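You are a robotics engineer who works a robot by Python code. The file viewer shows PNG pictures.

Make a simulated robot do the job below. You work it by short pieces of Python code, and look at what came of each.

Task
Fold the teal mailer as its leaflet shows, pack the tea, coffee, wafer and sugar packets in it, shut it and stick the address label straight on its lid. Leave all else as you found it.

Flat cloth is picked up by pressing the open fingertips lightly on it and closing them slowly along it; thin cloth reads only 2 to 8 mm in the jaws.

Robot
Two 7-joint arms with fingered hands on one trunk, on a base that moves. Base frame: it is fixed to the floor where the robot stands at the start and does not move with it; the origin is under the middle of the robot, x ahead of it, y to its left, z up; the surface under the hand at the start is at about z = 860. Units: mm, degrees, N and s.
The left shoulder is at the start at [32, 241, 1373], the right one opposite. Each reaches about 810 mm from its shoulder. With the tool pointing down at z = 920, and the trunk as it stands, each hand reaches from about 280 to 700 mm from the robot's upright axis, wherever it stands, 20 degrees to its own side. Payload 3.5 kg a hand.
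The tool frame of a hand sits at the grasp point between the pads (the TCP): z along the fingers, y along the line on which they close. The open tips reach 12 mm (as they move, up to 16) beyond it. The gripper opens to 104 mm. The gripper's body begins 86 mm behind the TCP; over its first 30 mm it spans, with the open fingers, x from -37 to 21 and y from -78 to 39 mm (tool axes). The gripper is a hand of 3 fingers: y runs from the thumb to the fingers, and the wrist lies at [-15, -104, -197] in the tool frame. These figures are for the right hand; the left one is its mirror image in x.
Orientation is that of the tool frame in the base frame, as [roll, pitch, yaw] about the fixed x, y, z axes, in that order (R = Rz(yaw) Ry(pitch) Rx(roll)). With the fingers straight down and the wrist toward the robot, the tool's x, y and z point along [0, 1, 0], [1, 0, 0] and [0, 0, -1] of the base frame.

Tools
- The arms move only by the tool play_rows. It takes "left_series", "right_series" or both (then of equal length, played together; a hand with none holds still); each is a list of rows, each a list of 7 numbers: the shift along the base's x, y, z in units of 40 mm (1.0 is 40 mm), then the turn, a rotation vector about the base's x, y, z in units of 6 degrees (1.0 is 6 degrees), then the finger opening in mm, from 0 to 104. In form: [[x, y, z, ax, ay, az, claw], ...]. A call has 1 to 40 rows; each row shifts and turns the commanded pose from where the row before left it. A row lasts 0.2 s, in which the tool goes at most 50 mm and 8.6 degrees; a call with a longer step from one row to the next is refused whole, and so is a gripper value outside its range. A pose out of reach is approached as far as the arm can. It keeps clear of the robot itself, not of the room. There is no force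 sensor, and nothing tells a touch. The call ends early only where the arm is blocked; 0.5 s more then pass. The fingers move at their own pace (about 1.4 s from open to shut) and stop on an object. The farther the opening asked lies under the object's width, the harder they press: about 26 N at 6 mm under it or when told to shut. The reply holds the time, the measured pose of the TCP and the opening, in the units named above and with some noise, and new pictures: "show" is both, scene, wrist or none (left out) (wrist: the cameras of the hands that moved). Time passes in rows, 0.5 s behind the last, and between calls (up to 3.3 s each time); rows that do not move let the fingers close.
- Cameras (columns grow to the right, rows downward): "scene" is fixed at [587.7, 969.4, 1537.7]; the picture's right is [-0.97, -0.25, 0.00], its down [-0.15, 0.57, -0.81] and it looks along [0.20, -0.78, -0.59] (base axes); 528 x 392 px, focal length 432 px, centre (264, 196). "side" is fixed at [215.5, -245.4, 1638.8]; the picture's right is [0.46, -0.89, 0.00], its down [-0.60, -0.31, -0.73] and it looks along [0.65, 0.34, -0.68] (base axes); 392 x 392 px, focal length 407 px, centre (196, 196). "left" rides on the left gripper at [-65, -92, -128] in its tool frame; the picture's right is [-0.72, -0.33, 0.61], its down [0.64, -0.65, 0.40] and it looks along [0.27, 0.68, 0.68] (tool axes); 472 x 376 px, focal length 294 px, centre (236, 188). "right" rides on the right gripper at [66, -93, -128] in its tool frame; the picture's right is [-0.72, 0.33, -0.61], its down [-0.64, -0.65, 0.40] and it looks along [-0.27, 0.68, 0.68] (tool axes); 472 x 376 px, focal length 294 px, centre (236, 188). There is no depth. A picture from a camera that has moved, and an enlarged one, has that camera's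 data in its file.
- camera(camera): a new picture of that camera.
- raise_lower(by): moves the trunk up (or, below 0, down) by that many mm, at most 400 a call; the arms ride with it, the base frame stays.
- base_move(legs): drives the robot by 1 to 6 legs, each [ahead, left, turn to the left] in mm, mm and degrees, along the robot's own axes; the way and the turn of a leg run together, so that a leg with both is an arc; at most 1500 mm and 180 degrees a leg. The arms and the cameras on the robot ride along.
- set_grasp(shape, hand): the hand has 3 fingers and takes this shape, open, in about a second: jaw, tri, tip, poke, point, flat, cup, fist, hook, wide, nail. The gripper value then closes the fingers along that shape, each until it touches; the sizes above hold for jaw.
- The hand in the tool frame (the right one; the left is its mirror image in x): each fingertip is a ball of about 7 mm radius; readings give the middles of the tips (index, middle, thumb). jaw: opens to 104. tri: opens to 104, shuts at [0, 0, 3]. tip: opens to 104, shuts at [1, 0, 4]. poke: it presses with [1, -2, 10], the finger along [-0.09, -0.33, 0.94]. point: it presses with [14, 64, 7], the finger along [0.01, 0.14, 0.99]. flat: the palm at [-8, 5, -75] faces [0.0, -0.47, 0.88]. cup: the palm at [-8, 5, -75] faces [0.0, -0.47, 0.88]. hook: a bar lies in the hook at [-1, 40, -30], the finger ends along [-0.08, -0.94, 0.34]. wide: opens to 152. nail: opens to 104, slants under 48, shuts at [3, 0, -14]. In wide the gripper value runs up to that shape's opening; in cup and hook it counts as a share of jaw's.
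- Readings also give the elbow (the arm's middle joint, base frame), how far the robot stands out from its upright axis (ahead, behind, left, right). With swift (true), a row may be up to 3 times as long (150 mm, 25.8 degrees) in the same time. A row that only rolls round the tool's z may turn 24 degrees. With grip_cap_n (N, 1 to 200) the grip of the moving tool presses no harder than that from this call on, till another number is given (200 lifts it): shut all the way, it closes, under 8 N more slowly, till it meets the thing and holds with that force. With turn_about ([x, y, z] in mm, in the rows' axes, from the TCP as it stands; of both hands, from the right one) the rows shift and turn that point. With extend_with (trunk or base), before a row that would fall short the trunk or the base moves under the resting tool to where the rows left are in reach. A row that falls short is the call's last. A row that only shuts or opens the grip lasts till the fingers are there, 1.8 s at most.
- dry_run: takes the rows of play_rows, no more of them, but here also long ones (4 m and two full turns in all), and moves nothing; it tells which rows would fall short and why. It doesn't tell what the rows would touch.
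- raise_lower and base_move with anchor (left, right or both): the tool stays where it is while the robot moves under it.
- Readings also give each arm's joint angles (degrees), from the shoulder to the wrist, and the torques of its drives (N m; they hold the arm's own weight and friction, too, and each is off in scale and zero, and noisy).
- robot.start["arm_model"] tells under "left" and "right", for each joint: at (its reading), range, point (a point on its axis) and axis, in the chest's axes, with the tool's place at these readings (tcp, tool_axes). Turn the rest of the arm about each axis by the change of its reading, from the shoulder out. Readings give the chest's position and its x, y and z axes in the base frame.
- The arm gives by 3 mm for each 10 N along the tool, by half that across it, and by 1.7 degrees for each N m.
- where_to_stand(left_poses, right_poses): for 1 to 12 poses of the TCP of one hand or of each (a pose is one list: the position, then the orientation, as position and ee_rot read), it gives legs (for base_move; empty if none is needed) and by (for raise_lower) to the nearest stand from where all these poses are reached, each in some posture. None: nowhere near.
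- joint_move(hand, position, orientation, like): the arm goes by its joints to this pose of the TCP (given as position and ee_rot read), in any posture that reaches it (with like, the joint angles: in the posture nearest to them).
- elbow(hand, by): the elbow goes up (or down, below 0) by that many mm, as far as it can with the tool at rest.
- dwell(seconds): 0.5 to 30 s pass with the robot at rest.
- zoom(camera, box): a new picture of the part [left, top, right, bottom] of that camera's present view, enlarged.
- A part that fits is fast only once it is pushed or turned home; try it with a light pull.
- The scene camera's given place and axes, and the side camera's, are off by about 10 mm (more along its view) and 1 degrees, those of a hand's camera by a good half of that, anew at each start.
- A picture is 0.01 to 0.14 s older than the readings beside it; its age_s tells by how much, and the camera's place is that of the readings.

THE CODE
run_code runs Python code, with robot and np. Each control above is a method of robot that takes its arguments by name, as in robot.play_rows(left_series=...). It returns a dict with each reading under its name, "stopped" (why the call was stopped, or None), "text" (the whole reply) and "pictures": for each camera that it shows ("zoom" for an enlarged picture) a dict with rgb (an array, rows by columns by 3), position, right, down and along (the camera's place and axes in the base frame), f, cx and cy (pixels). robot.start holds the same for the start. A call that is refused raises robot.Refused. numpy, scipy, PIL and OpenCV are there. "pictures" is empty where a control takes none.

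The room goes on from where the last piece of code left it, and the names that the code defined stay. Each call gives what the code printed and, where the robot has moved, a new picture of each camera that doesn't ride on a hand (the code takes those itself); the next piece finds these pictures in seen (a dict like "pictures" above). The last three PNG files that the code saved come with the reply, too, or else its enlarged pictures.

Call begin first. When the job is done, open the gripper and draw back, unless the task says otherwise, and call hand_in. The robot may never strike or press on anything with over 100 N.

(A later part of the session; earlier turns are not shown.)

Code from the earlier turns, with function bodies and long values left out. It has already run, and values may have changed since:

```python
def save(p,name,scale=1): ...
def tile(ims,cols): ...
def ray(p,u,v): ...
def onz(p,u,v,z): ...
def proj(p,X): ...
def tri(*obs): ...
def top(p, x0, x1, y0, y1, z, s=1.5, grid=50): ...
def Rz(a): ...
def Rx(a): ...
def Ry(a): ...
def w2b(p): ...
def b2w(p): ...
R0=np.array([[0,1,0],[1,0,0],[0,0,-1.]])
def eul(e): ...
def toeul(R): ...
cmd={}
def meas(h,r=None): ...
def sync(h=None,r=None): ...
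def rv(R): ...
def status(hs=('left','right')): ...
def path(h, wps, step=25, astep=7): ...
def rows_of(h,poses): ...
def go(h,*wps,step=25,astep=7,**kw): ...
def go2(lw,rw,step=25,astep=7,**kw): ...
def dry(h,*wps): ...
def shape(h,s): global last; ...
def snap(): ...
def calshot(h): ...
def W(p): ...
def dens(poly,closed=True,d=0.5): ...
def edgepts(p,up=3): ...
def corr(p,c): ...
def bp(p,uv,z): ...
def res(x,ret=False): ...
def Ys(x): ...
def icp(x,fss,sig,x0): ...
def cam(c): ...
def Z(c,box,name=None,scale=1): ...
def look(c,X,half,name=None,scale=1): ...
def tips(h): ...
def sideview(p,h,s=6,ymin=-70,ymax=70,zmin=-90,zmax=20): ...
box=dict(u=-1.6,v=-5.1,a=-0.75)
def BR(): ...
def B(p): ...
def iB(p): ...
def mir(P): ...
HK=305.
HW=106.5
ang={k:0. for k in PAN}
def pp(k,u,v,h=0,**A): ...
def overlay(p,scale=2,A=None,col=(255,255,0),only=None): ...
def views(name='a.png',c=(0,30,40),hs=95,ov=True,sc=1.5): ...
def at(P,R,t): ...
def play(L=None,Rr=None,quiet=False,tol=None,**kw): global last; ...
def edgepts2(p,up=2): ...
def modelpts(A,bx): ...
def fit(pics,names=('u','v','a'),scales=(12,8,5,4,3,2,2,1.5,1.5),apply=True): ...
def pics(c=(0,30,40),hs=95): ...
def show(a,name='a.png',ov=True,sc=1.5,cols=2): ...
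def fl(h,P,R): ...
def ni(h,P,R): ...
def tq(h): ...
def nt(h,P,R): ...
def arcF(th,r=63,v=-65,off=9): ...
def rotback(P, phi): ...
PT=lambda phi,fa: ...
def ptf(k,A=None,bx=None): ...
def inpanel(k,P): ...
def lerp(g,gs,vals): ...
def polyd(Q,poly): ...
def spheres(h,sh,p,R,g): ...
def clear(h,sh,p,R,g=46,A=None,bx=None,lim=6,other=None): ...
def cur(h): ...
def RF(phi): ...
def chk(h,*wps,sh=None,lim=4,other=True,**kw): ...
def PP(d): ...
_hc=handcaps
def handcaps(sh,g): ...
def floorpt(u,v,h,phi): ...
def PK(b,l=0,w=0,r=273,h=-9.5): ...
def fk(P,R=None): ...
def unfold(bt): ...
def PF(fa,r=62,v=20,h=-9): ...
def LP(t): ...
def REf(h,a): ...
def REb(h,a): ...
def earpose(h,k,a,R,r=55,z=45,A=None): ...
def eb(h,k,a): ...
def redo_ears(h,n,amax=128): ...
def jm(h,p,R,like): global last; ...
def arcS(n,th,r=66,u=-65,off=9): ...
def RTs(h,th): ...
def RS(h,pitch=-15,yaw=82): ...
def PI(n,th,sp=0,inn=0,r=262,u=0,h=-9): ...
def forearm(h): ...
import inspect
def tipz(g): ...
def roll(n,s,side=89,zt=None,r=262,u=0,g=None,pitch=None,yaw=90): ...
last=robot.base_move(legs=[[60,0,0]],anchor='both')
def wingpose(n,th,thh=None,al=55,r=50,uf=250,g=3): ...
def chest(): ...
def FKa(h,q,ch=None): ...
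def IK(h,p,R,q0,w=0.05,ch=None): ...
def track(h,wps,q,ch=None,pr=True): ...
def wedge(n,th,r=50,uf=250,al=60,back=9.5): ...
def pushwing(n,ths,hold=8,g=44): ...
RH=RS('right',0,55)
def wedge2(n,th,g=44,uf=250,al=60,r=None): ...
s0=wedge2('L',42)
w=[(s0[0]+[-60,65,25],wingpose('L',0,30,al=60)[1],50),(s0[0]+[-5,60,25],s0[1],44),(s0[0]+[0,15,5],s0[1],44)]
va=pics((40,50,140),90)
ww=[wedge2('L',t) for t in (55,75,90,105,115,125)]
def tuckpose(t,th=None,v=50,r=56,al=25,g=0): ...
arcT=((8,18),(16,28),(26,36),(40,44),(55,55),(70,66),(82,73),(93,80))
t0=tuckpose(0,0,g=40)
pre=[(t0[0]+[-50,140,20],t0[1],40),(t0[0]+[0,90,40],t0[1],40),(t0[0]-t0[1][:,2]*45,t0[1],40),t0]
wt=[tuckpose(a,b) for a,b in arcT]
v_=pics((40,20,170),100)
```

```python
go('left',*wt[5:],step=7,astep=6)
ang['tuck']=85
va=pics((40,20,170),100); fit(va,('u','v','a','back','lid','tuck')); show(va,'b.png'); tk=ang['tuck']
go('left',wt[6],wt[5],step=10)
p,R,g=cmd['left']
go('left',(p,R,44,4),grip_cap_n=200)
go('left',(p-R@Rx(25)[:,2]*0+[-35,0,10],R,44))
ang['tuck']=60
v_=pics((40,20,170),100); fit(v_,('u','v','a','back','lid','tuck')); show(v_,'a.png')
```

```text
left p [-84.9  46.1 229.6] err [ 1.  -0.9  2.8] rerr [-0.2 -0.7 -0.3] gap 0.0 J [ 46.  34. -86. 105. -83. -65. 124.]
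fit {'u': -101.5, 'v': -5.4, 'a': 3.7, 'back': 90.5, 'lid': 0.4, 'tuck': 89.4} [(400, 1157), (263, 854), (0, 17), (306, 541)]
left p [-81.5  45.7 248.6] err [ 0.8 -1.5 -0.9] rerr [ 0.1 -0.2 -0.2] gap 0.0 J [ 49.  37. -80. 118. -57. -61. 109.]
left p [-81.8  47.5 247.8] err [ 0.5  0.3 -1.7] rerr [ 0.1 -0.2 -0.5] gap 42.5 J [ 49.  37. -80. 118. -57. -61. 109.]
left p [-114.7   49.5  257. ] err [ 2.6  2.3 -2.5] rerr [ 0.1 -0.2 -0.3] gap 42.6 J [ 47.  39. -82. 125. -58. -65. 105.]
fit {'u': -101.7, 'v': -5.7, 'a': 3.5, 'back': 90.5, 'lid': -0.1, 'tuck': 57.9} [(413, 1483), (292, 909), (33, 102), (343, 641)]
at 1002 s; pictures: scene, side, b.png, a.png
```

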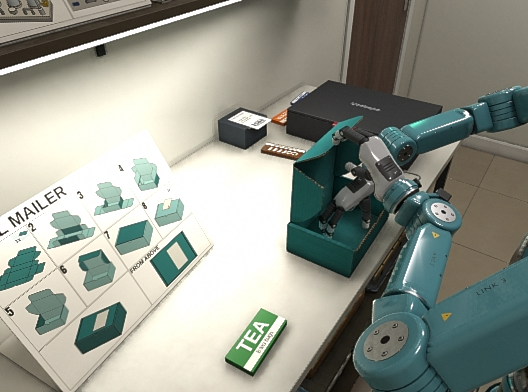

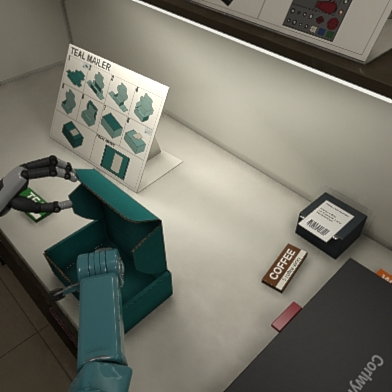

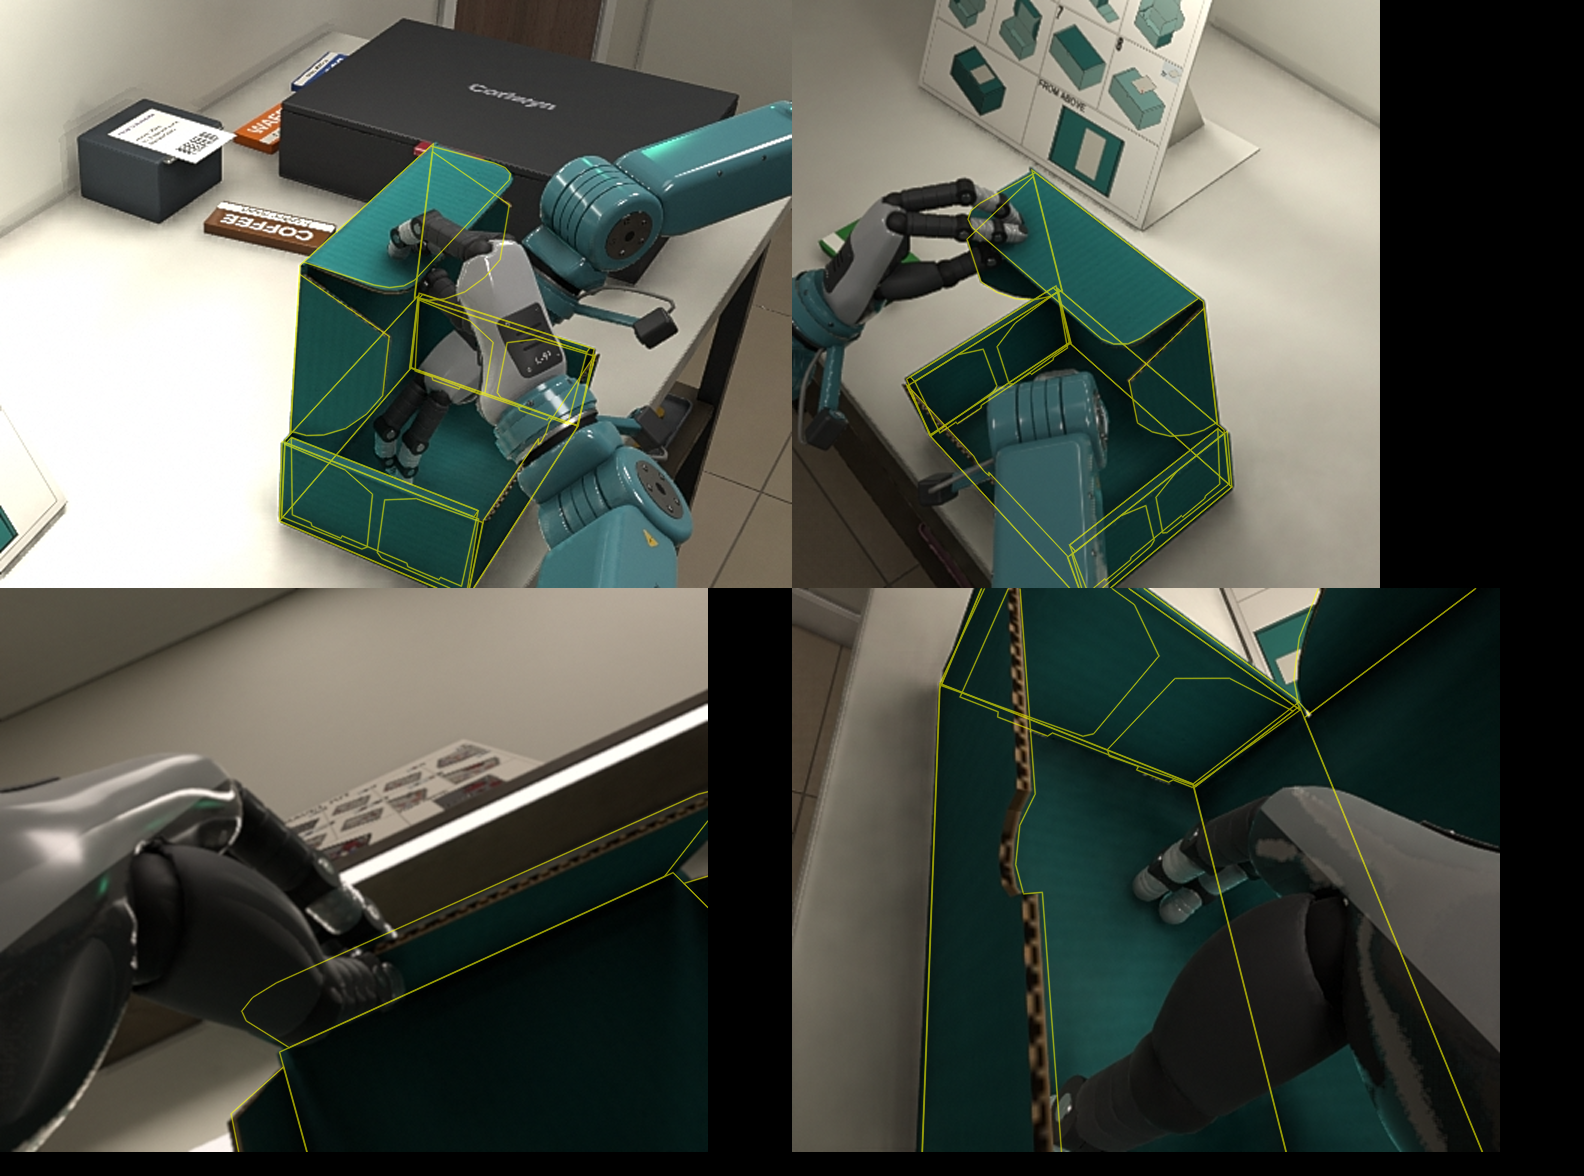

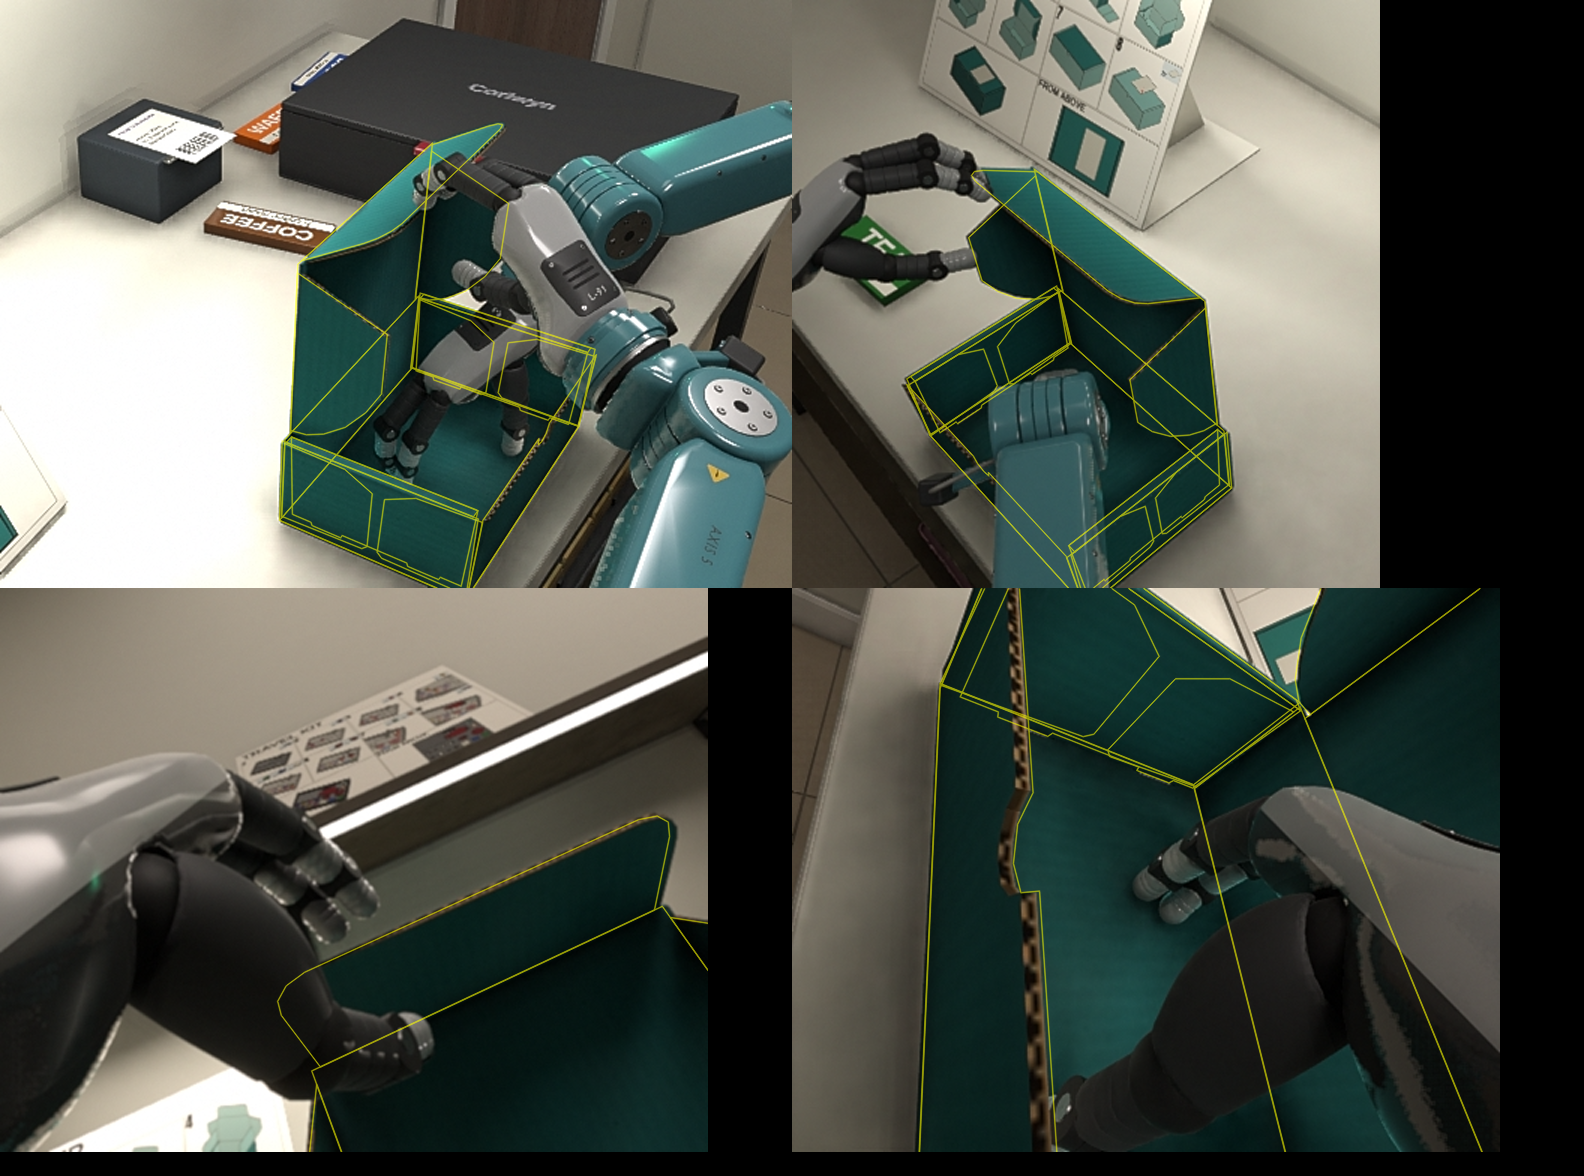

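```python
sync('left')
p,R,g=cmd['left']
wl=[(p+[-50,90,10],Ry(-35)@R0,60),(np.array([-150,340,150.]),R0,90)]
wr_=[(B([-16,-12,30]),RH,90),(B([-20,-12,90]),RH,80),(B([-50,-30,125]),RH,80),(B([-60,-170,170]),RS('right',0,30),80),(np.array([-20,-250,190.]),R0,80)]
print(chk('left',*wl,lim=12),dry('left',*wl)); go('left',*wl)
print(chk('right',*wr_,lim=12),dry('right',*wr_)); go('right',*wr_)
T=np.array([-127,354,8]); C=np.array([225,-237,8]); Wf=np.array([350,-445,8]); Su=np.array([400,-600,8])
ta=[look('scene',T,45),look('side',T,35),cam('left'),cam('right')]
show(ta,'a.png',ov=False)
co=[look('scene',C,20),look('side',C,35),look('scene',(Wf+Su)/2,25),look('right',C,50)]
show(co,'b.png',ov=False)
```

```text
{'middletip/tuck': (7, 0)} left hand would fall short: row 2, 3, 4, 5 (row 2: joint 4 at its end (1 is at the shoulder); short by 36.0 mm and 12.0 degrees; another posture of the arm reaches the last pose; with extend_with the robot looks for a place from which the rows are in reach)
left fingertips at the last pose, as now bent (base frame): [[713.0, 493.0, 1007.0], [719.0, 509.0, 1007.0], [660.0, 520.0, 1008.0]]
NOTE ['left hand out of reach, approached as far as the arm can: row 5 (row 5: joint 4 at its end (1 is at the shoulder); short by 20.0 mm and 6.0 degrees)']
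left p [-148.7  104.   266.8] err [   1.3 -236.   116.8] rerr [ -6.3 -45.   -3.6] gap 55.9 J [ 53.  41. -75. 144. -22. -89.  79.]
Traceback (most recent call last):
  File "code130", line 5, in <module>
    print(chk('left',*wl,lim=12),dry('left',*wl)); go('left',*wl)
                                                   ~~^^^^^^^^^^^^
  File "code7", line 62, in go
    return play(L=ps,**kw) if h=='left' else play(Rr=ps,**kw)
           ~~~~^^^^^^^^^^^
  File "code17", line 18, in play
    raise RuntimeError('stopped: '+str(last['stopped']))
RuntimeError: stopped: None
at 1003 s; pictures: scene, side
```

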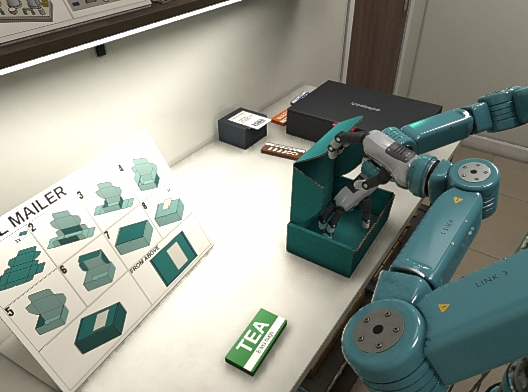

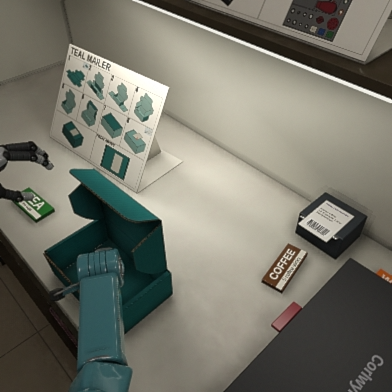

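```python
def sgo(h,*wps,lim=6,ok=(),**kw):
    t=dry(h,*wps)
    if not t.startswith('every row'): raise RuntimeError(t)
    c={k:v for k,v in chk(h,*wps,lim=lim).items() if not any(o in k for o in ok)}
    if c: print('near',c)
    if any(v[0]<0 for v in c.values()): raise RuntimeError('collision '+str(c))
    return go(h,*wps,**kw)
p,R,g=cmd['left']
sgo('left',(np.array([-130,170,255.]),R,60),(np.array([-105,230,215.]),Ry(-20)@Rx(-15)@R0,70),(np.array([-110,340,140.]),R0,90))
sgo('right',(B([-16,-12,30]),RH,90),(B([-20,-12,90]),RH,80),(B([-50,-30,125]),RH,80),(B([-50,-170,160]),RS('right',0,35),80),(np.array([-20,-250,170.]),R0,80),ok=('floor','table'))
T=np.array([-127,354,8]); C=np.array([225,-237,8]); Wf=np.array([350,-445,8]); Su=np.array([400,-600,8])
ta=[look('scene',T,45),look('side',T,35),cam('left'),cam('right')]
show(ta,'a.png',ov=False)
co=[look('scene',C,20),look('side',C,35),look('scene',(Wf+Su)/2,25),look('right',C,50)]
show(co,'b.png',ov=False)
```

```text
left p [-109.1  340.2  137. ] err [ 0.9  0.2 -3. ] rerr [-0.2 -0.1  0.1] gap 89.9 J [ 66.  70. -74. 112.  50. -57.  50.]
near {'middletip/wingR': (-1, 22), 'middle/wingR': (-3, 22), 'index/wingR': (5, 24)}
Traceback (most recent call last):
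  File "code131", line 10, in <module>
    sgo('right',(B([-16,-12,30]),RH,90),(B([-20,-12,90]),RH,80),(B([-50,-30,125]),RH,80),(B([-50,-170,160]),RS('right',0,35),80),(np.array([-20,-250,170.]),R0,80),ok=('floor','table'))
    ~~~^^^^^^^^^^^^^^^^^^^^^^^^^^^^^^^^^^^^^^^^^^^^^^^^^^^^^^^^^^^^^^^^^^^^^^^^^^^^^^^^^^^^^^^^^^^^^^^^^^^^^^^^^^^^^^^^^^^^^^^^^^^^^^^^^^^^^^^^^^^^^^^^^^^^^^^^^^^^^^^^^^^^^^^^^^^^^^^^^
  File "code131", line 6, in sgo
    if any(v[0]<0 for v in c.values()): raise RuntimeError('collision '+str(c))
                                        ^^^^^^^^^^^^^^^^^^^^^^^^^^^^^^^^^^^^^^^
RuntimeError: collision {'middletip/wingR': (-1, 22), 'middle/wingR': (-3, 22), 'index/wingR': (5, 24)}
at 1006 s; pictures: scene, side
```

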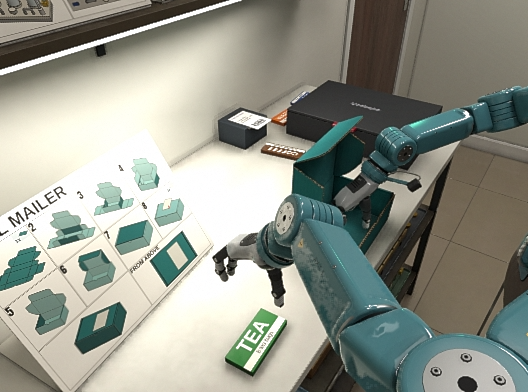

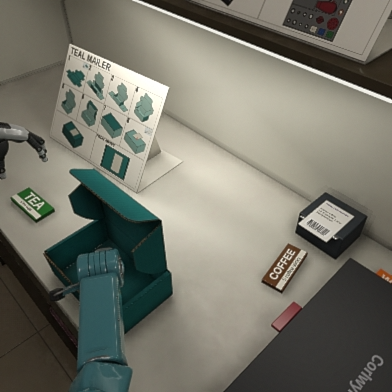

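```python
sgo('right',(B([-16,-12,30]),RH,90),(B([-20,-12,90]),RH,60),(B([-55,-30,120]),RH,50),(B([-55,-190,150]),RS('right',0,55),50),(np.array([-20,-250,170.]),R0,80),ok=('floor','table'))
T=np.array([-127,354,8]); C=np.array([225,-237,8]); Wf=np.array([350,-445,8]); Su=np.array([400,-600,8])
ta=[look('scene',T,45),look('side',T,35),cam('left'),cam('right')]
show(ta,'a.png',ov=False)
co=[look('scene',C,20),look('side',C,35),look('scene',(Wf+Su)/2,25),look('right',C,50)]
show(co,'b.png',ov=False)
```

```text
right p [ -18.1 -252.7  169.4] err [ 1.9 -2.7 -0.6] rerr [0.2 0.  0.2] gap 79.8 J [ 69.  48. -65.  98.  47. -72.  49.]
at 1012 s; pictures: scene, side, a.png, b.png
```

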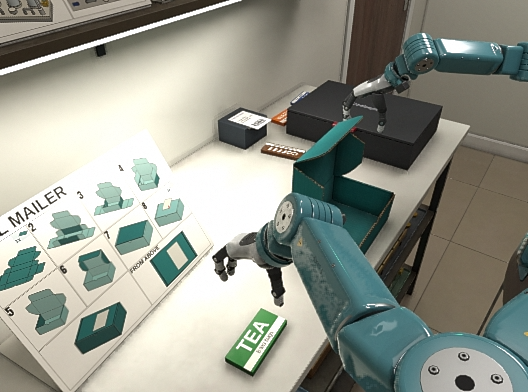

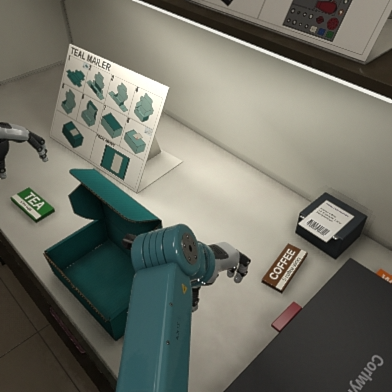

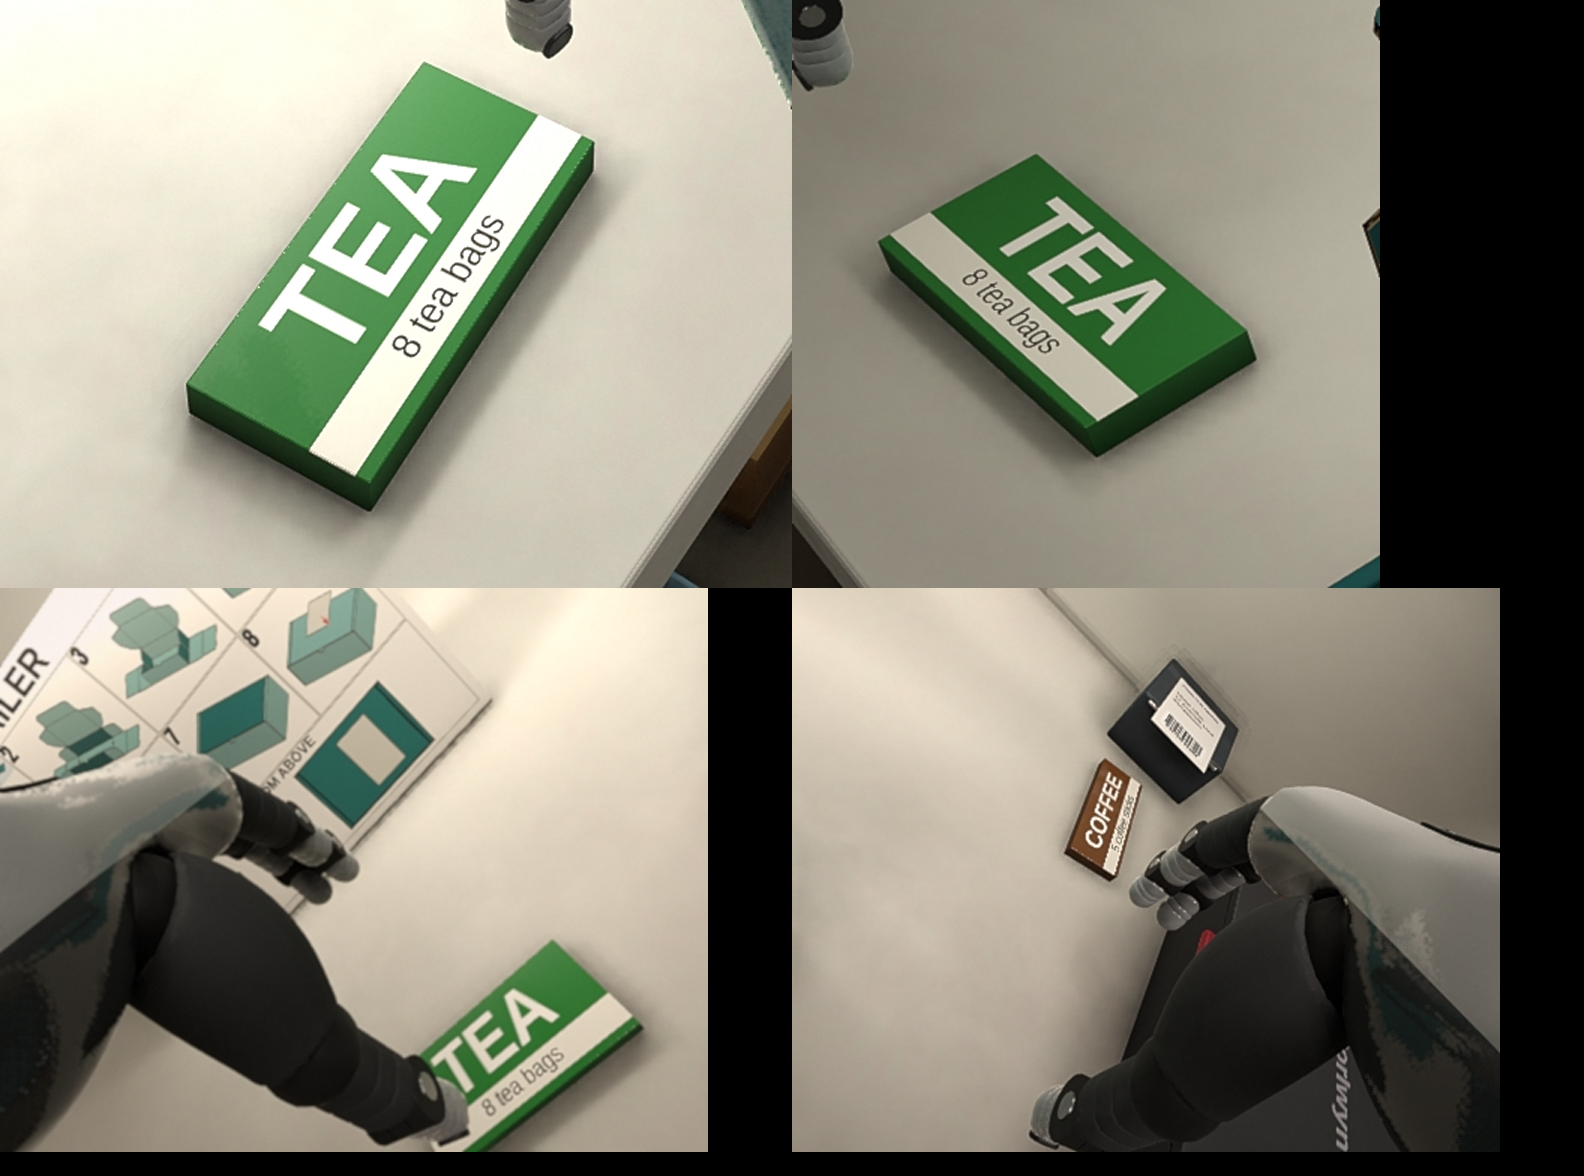

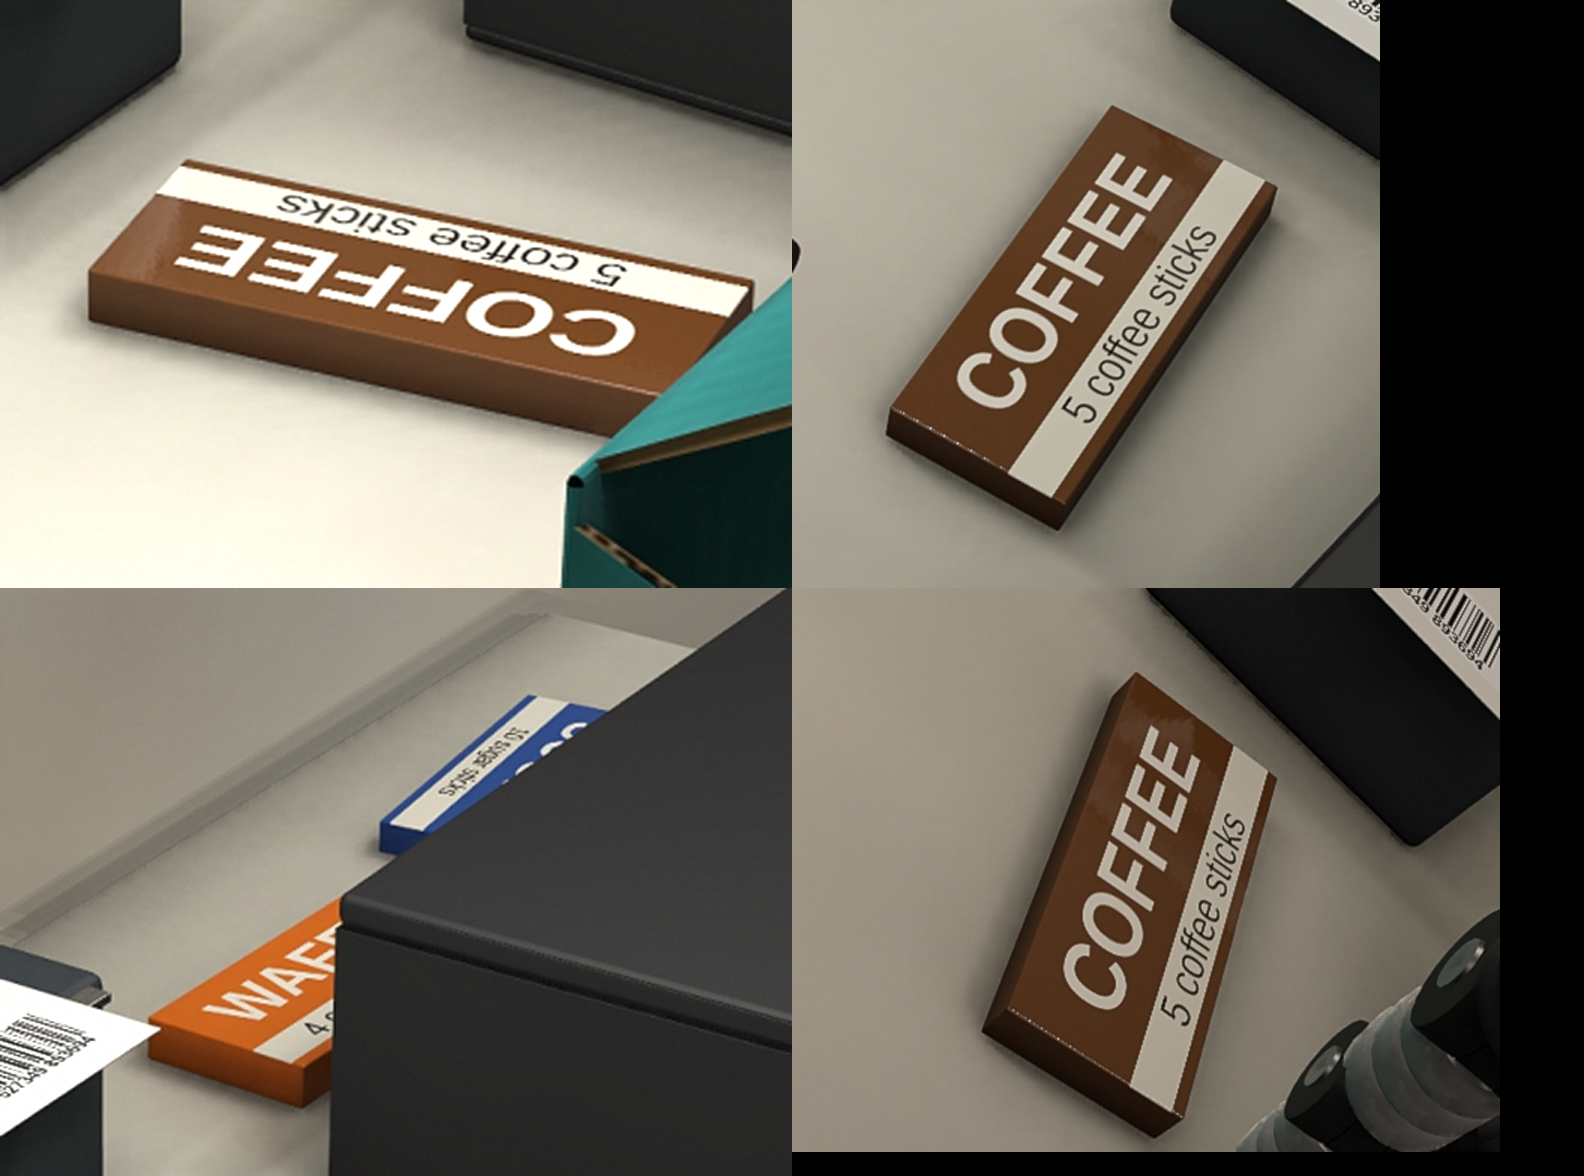

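```python
def px(i,x,y,sc=1.5,ox=792,oy=588): return ((x-(i%2)*ox+0.5)/sc-0.5,(y-(i//2)*oy+0.5)/sc-0.5)
def T3(v,*o): return tri(*[(v[i],*px(i,x,y)) for i,x,y in o])
tc=[T3(ta,(0,424,62),(1,1247,331),(2,553,940)),T3(ta,(0,594,141),(1,1094,429),(2,640,1022)),T3(ta,(0,371,483),(1,878,242)),T3(ta,(0,187,384),(1,1035,154))]
for x in tc: print(x)
print('bottoms',T3(ta,(0,594,171),(1,1097,457)),T3(ta,(0,371,511),(1,886,270)))
cc=[T3(co,(0,89,271),(1,1112,106),(3,1137,672)),T3(co,(0,186,160),(1,1277,187),(3,1276,778)),T3(co,(0,753,281),(1,1066,503),(3,1183,1119)),T3(co,(1,891,407),(3,1008,1008))]
for x in cc: print(x)
print('bottoms',T3(co,(1,1059,530),(3,1155,1138)),T3(co,(1,886,434),(3,982,1030)))
for n,x,y,zz in (('wafer bl',149,1058,0),('wafer bl top',149,1020,13),('wafer br',303,1108,0),('wafer br top',303,1068,13),('wafer edge',338,899,13),('sugar bl',380,852,0),('sugar top',380,820,13),('sugar far',531,695,13),('sugar far2',606,710,13),('corner',545,613,0)):
    print(n,onz(co[2],*px(2,x,y),zz))
```

```text
(array([-88.3, 288.4,  14.4]), np.float64(1.0138349628566363))
(array([-144. ,  281.7,   13.2]), np.float64(0.8270497882601934))
(array([-159. ,  406.4,   14.9]), np.float64(0.3302903092472594))
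(array([-102.2,  412.6,   15.1]), np.float64(0.33062149274366986))
bottoms (array([-145.7,  283.5,    1.4]), np.float64(0.17052670266946937)) (array([-159.6,  406.9,    2.8]), np.float64(0.854615949929911))
(array([ 278.8, -201.3,   12.7]), np.float64(0.9997568340414436))
(array([ 290. , -251.3,   12.7]), np.float64(1.1208735218784018))
(array([ 163.9, -279.1,   12.4]), np.float64(1.402895263398561))
(array([ 153.3, -228.5,   12.1]), np.float64(0.8926052775194184))
bottoms (array([ 164.3, -279. ,   -0.1]), np.float64(1.0573978676966556)) (array([ 153.2, -228.4,    0. ]), np.float64(0.7563532179342038))
wafer bl [ 376.3 -391.6    0. ]
wafer bl top [ 375.6 -390.5   13. ]
wafer br [ 321.  -391.5    0. ]
wafer br top [ 321.1 -391.1   13. ]
wafer edge [ 377.  -492.5   13. ]
sugar bl [ 401.2 -553.2    0. ]
sugar top [ 399.  -549.1   13. ]
sugar far [ 413.7 -662.4   13. ]
sugar far2 [ 386.7 -666.1   13. ]
corner [ 464.9 -754.2    0. ]
at 1012 s; pictures: none, as the robot has not moved
```

```python
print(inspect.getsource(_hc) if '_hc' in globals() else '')
v_=pics((20,0,100),110); fit(v_,('u','v','a','back','lid','tuck','wingL','wingR'))
for z_ in (14,27,40,53):
  for yaw in (0,):
    for u_ in (-35,-25,-15,-5,5,15,25,35):
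        c=clear('left','jaw',B([u_,0,z_]),BR()@Rz(yaw)@R0,66,lim=5)
        print(z_,u_,{k:v for k,v in c.items() if 'floor' not in k and 'table' not in k})
```

```text
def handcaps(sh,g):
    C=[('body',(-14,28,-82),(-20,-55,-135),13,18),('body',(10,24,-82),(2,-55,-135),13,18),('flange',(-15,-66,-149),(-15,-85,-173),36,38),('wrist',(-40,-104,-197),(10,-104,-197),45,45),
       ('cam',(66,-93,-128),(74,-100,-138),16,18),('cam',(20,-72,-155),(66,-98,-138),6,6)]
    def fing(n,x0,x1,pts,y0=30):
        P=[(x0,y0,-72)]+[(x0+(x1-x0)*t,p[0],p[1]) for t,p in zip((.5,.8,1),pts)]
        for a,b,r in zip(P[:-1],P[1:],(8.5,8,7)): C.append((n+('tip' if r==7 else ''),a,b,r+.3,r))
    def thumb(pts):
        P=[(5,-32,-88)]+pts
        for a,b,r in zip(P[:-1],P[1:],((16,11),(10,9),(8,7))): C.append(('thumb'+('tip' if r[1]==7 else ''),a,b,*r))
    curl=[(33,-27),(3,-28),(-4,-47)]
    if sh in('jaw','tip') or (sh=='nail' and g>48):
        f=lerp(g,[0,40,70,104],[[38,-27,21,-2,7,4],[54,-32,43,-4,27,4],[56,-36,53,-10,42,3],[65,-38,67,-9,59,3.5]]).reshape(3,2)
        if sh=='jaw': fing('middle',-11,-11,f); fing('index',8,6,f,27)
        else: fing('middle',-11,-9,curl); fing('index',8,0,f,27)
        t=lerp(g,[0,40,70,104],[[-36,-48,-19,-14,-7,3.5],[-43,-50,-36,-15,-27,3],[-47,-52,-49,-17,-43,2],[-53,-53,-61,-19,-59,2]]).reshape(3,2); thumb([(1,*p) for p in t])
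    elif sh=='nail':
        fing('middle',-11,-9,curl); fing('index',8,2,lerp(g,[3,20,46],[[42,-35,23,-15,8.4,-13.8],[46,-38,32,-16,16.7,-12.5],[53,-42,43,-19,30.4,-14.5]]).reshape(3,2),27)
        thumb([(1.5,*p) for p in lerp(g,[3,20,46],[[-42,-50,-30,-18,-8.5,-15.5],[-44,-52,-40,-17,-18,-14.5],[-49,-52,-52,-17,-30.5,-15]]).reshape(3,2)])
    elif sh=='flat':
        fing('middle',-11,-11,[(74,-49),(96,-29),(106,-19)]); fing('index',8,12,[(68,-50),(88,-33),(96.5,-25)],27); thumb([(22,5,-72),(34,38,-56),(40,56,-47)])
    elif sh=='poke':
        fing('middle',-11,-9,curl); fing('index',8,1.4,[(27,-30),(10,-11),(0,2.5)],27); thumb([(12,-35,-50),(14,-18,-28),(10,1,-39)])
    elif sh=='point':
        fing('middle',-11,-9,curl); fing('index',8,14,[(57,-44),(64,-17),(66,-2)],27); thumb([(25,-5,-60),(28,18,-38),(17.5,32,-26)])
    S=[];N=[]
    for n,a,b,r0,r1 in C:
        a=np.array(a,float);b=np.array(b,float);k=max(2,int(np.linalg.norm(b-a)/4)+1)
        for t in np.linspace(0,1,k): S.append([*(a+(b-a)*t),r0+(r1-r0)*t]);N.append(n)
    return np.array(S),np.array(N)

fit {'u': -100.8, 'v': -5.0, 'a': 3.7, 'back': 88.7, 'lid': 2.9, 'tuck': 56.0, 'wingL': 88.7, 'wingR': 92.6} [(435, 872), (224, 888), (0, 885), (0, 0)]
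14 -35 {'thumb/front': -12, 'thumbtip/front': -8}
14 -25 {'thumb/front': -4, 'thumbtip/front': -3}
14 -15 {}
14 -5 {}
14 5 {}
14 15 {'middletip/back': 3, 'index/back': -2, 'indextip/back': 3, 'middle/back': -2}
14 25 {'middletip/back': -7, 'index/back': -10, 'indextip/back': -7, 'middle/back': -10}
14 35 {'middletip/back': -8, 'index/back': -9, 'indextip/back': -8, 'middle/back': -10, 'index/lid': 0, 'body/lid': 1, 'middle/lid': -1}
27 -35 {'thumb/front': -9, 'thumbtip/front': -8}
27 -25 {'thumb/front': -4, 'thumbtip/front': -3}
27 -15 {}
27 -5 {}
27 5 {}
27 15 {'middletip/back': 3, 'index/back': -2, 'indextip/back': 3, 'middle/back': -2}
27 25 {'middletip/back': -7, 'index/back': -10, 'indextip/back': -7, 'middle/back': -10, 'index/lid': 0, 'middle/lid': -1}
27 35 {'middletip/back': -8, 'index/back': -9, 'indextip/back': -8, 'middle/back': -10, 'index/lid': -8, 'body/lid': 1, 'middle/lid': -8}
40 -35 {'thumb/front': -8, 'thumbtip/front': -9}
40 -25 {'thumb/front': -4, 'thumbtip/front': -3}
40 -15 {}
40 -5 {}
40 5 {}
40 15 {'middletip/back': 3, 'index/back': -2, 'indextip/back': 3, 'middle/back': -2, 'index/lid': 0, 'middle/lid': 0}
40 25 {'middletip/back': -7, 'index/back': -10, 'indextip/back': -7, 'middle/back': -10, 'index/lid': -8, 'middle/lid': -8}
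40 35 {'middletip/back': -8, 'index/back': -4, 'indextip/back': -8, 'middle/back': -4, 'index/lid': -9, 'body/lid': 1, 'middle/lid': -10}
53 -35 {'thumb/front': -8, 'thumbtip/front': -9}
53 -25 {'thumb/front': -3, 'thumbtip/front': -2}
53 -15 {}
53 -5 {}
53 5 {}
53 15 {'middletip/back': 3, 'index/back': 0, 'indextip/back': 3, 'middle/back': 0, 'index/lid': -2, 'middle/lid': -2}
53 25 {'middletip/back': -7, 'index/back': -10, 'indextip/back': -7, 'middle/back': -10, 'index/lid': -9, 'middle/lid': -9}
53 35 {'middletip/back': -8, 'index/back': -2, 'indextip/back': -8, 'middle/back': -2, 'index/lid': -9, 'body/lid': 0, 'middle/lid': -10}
at 1012 s; pictures: 1082_zoom.png, 1083_zoom.png
```

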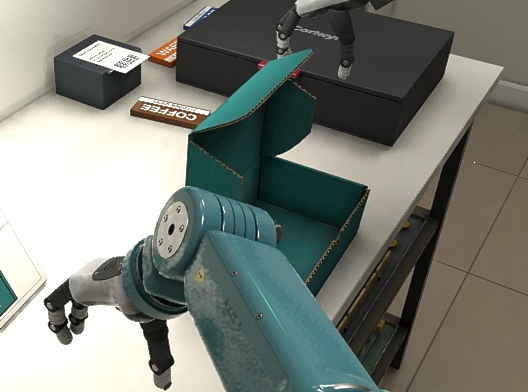

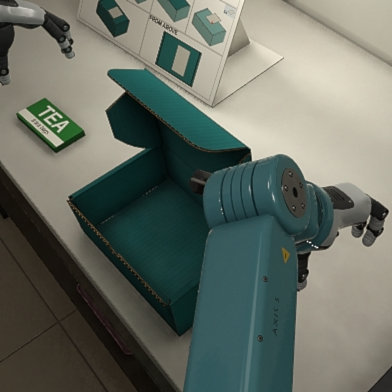

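```python
def land(h,p,R,g,up=25):
    sgo(h,(p+[0,0,up],R,g),ok=('table',),quiet=True); sync(h)
    go(h,(p+[0,0,6],R,g),step=10,quiet=True); sync(h)
    go(h,(p,R,g,2))
Rt=Rz(6.6)@R0; pt=np.array([-123.4,347.3,12.0])+Rt@[-1,0,0]
sync('left')
land('left',pt,Rt,76)
print(tips('left'))
show([look('scene',pt,45),look('side',pt,35),cam('left')],'a.png',ov=False)
```

```text
left p [-120.9  348.3   10.5] err [ 2.4  2.  -1.5] rerr [0.3 0.1 0.4] gap 76.0 J [ 53.  64. -80. 103.  28. -48.  68.]
[[ -76.7  347.2    6.1]
 [ -77.8  365.3    6.2]
 [-166.6  342.8    8.2]]
at 1015 s; pictures: scene, side, a.png
```

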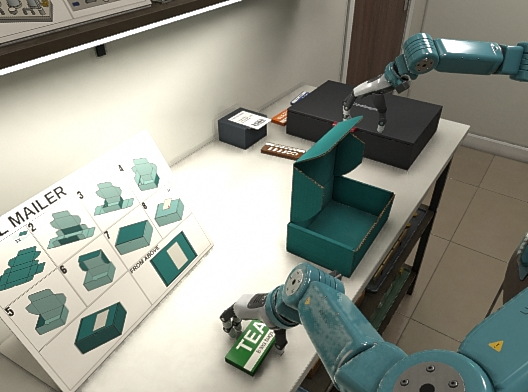

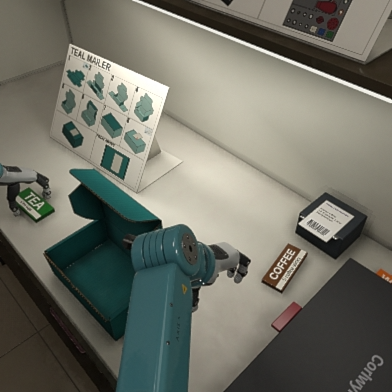

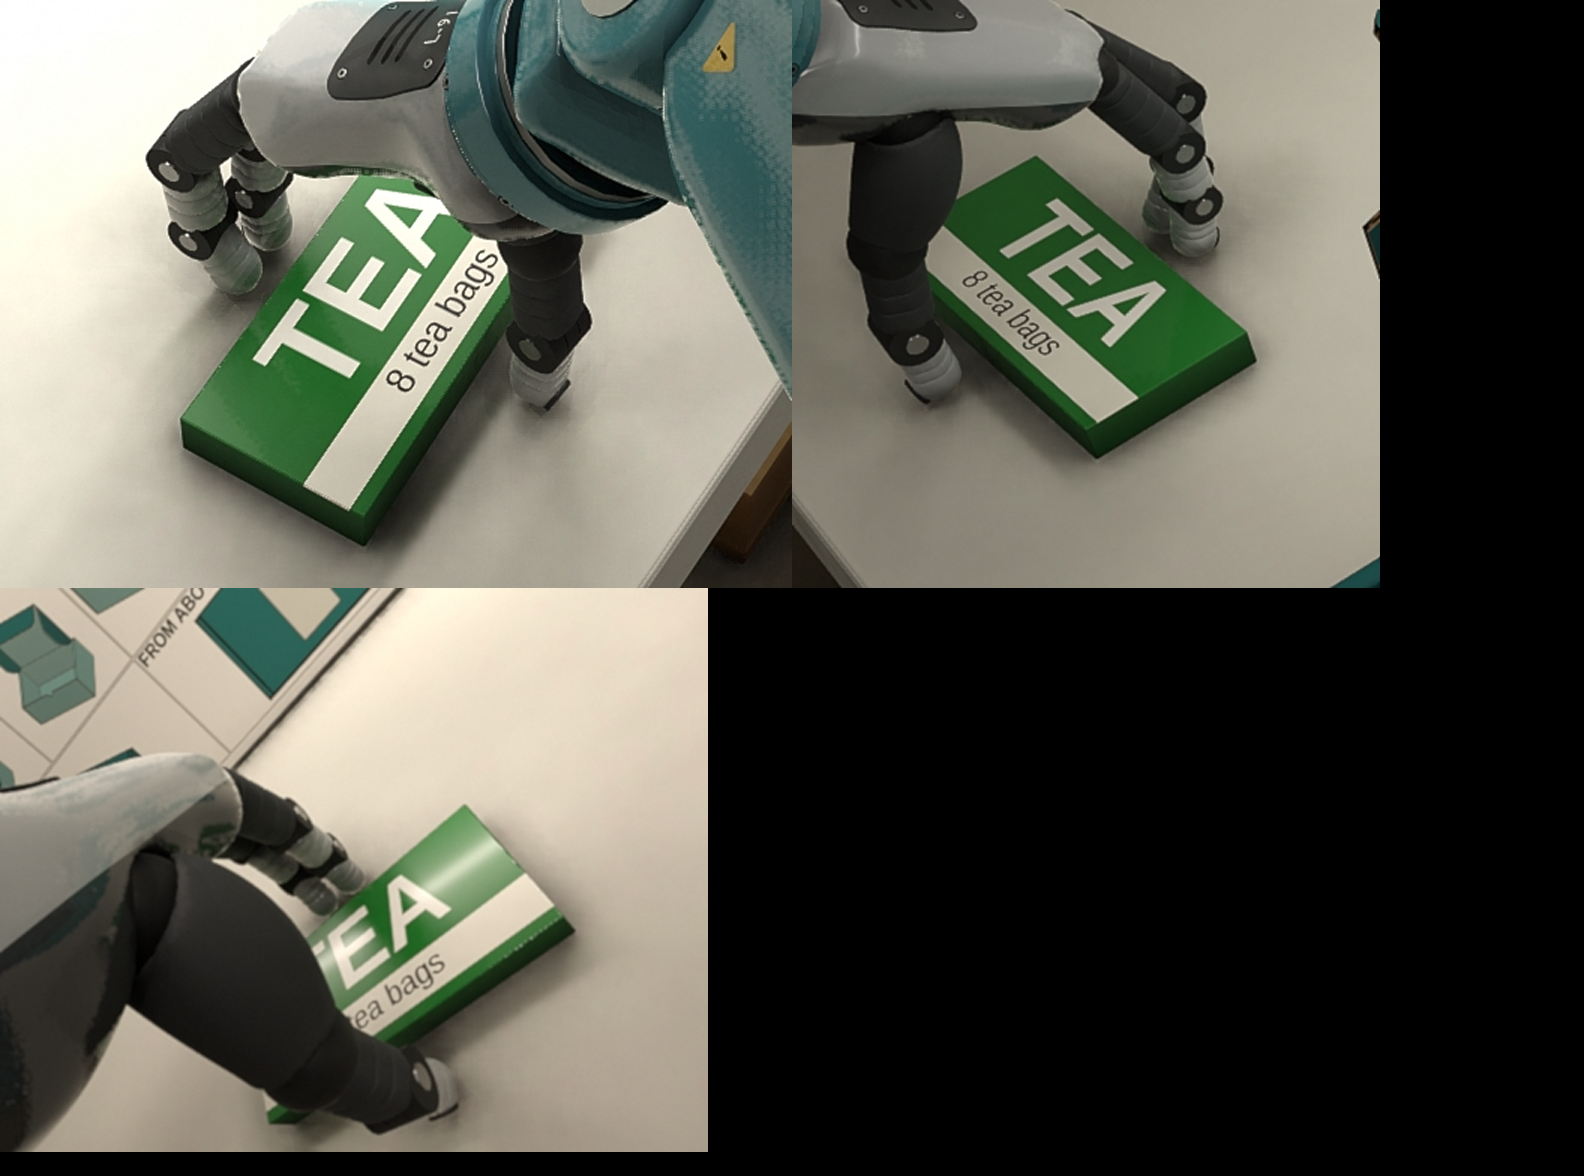

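```python
p1=pt+[-1.5,-1,1.0]
go('left',(p1,Rt,76),(p1,Rt,48,1),(p1,Rt,48,2),grip_cap_n=10)
print(last['left_fingertips'])
go('left',(p1+[0,0,30],Rt,48),step=8)
ta=[look('scene',pt+[0,0,20],45),look('side',pt+[0,0,20],35),cam('left')]
show(ta,'a.png',ov=False)
```

```text
left p [-124.5  346.6   11.6] err [ 0.2  1.3 -1.4] rerr [0.3 0.1 0.4] gap 52.8 J [ 53.  64. -80. 104.  28. -48.  69.]
[[-6.5, 31.4, 3.9], [10.8, 33.3, 3.7], [-0.1, -34.8, 3.5]]
left p [-124.   347.5   42.4] err [ 0.8  2.2 -0.6] rerr [0.3 0.1 0.4] gap 52.5 J [ 55.  66. -78. 108.  32. -52.  66.]
at 1018 s; pictures: scene, side, a.png
```

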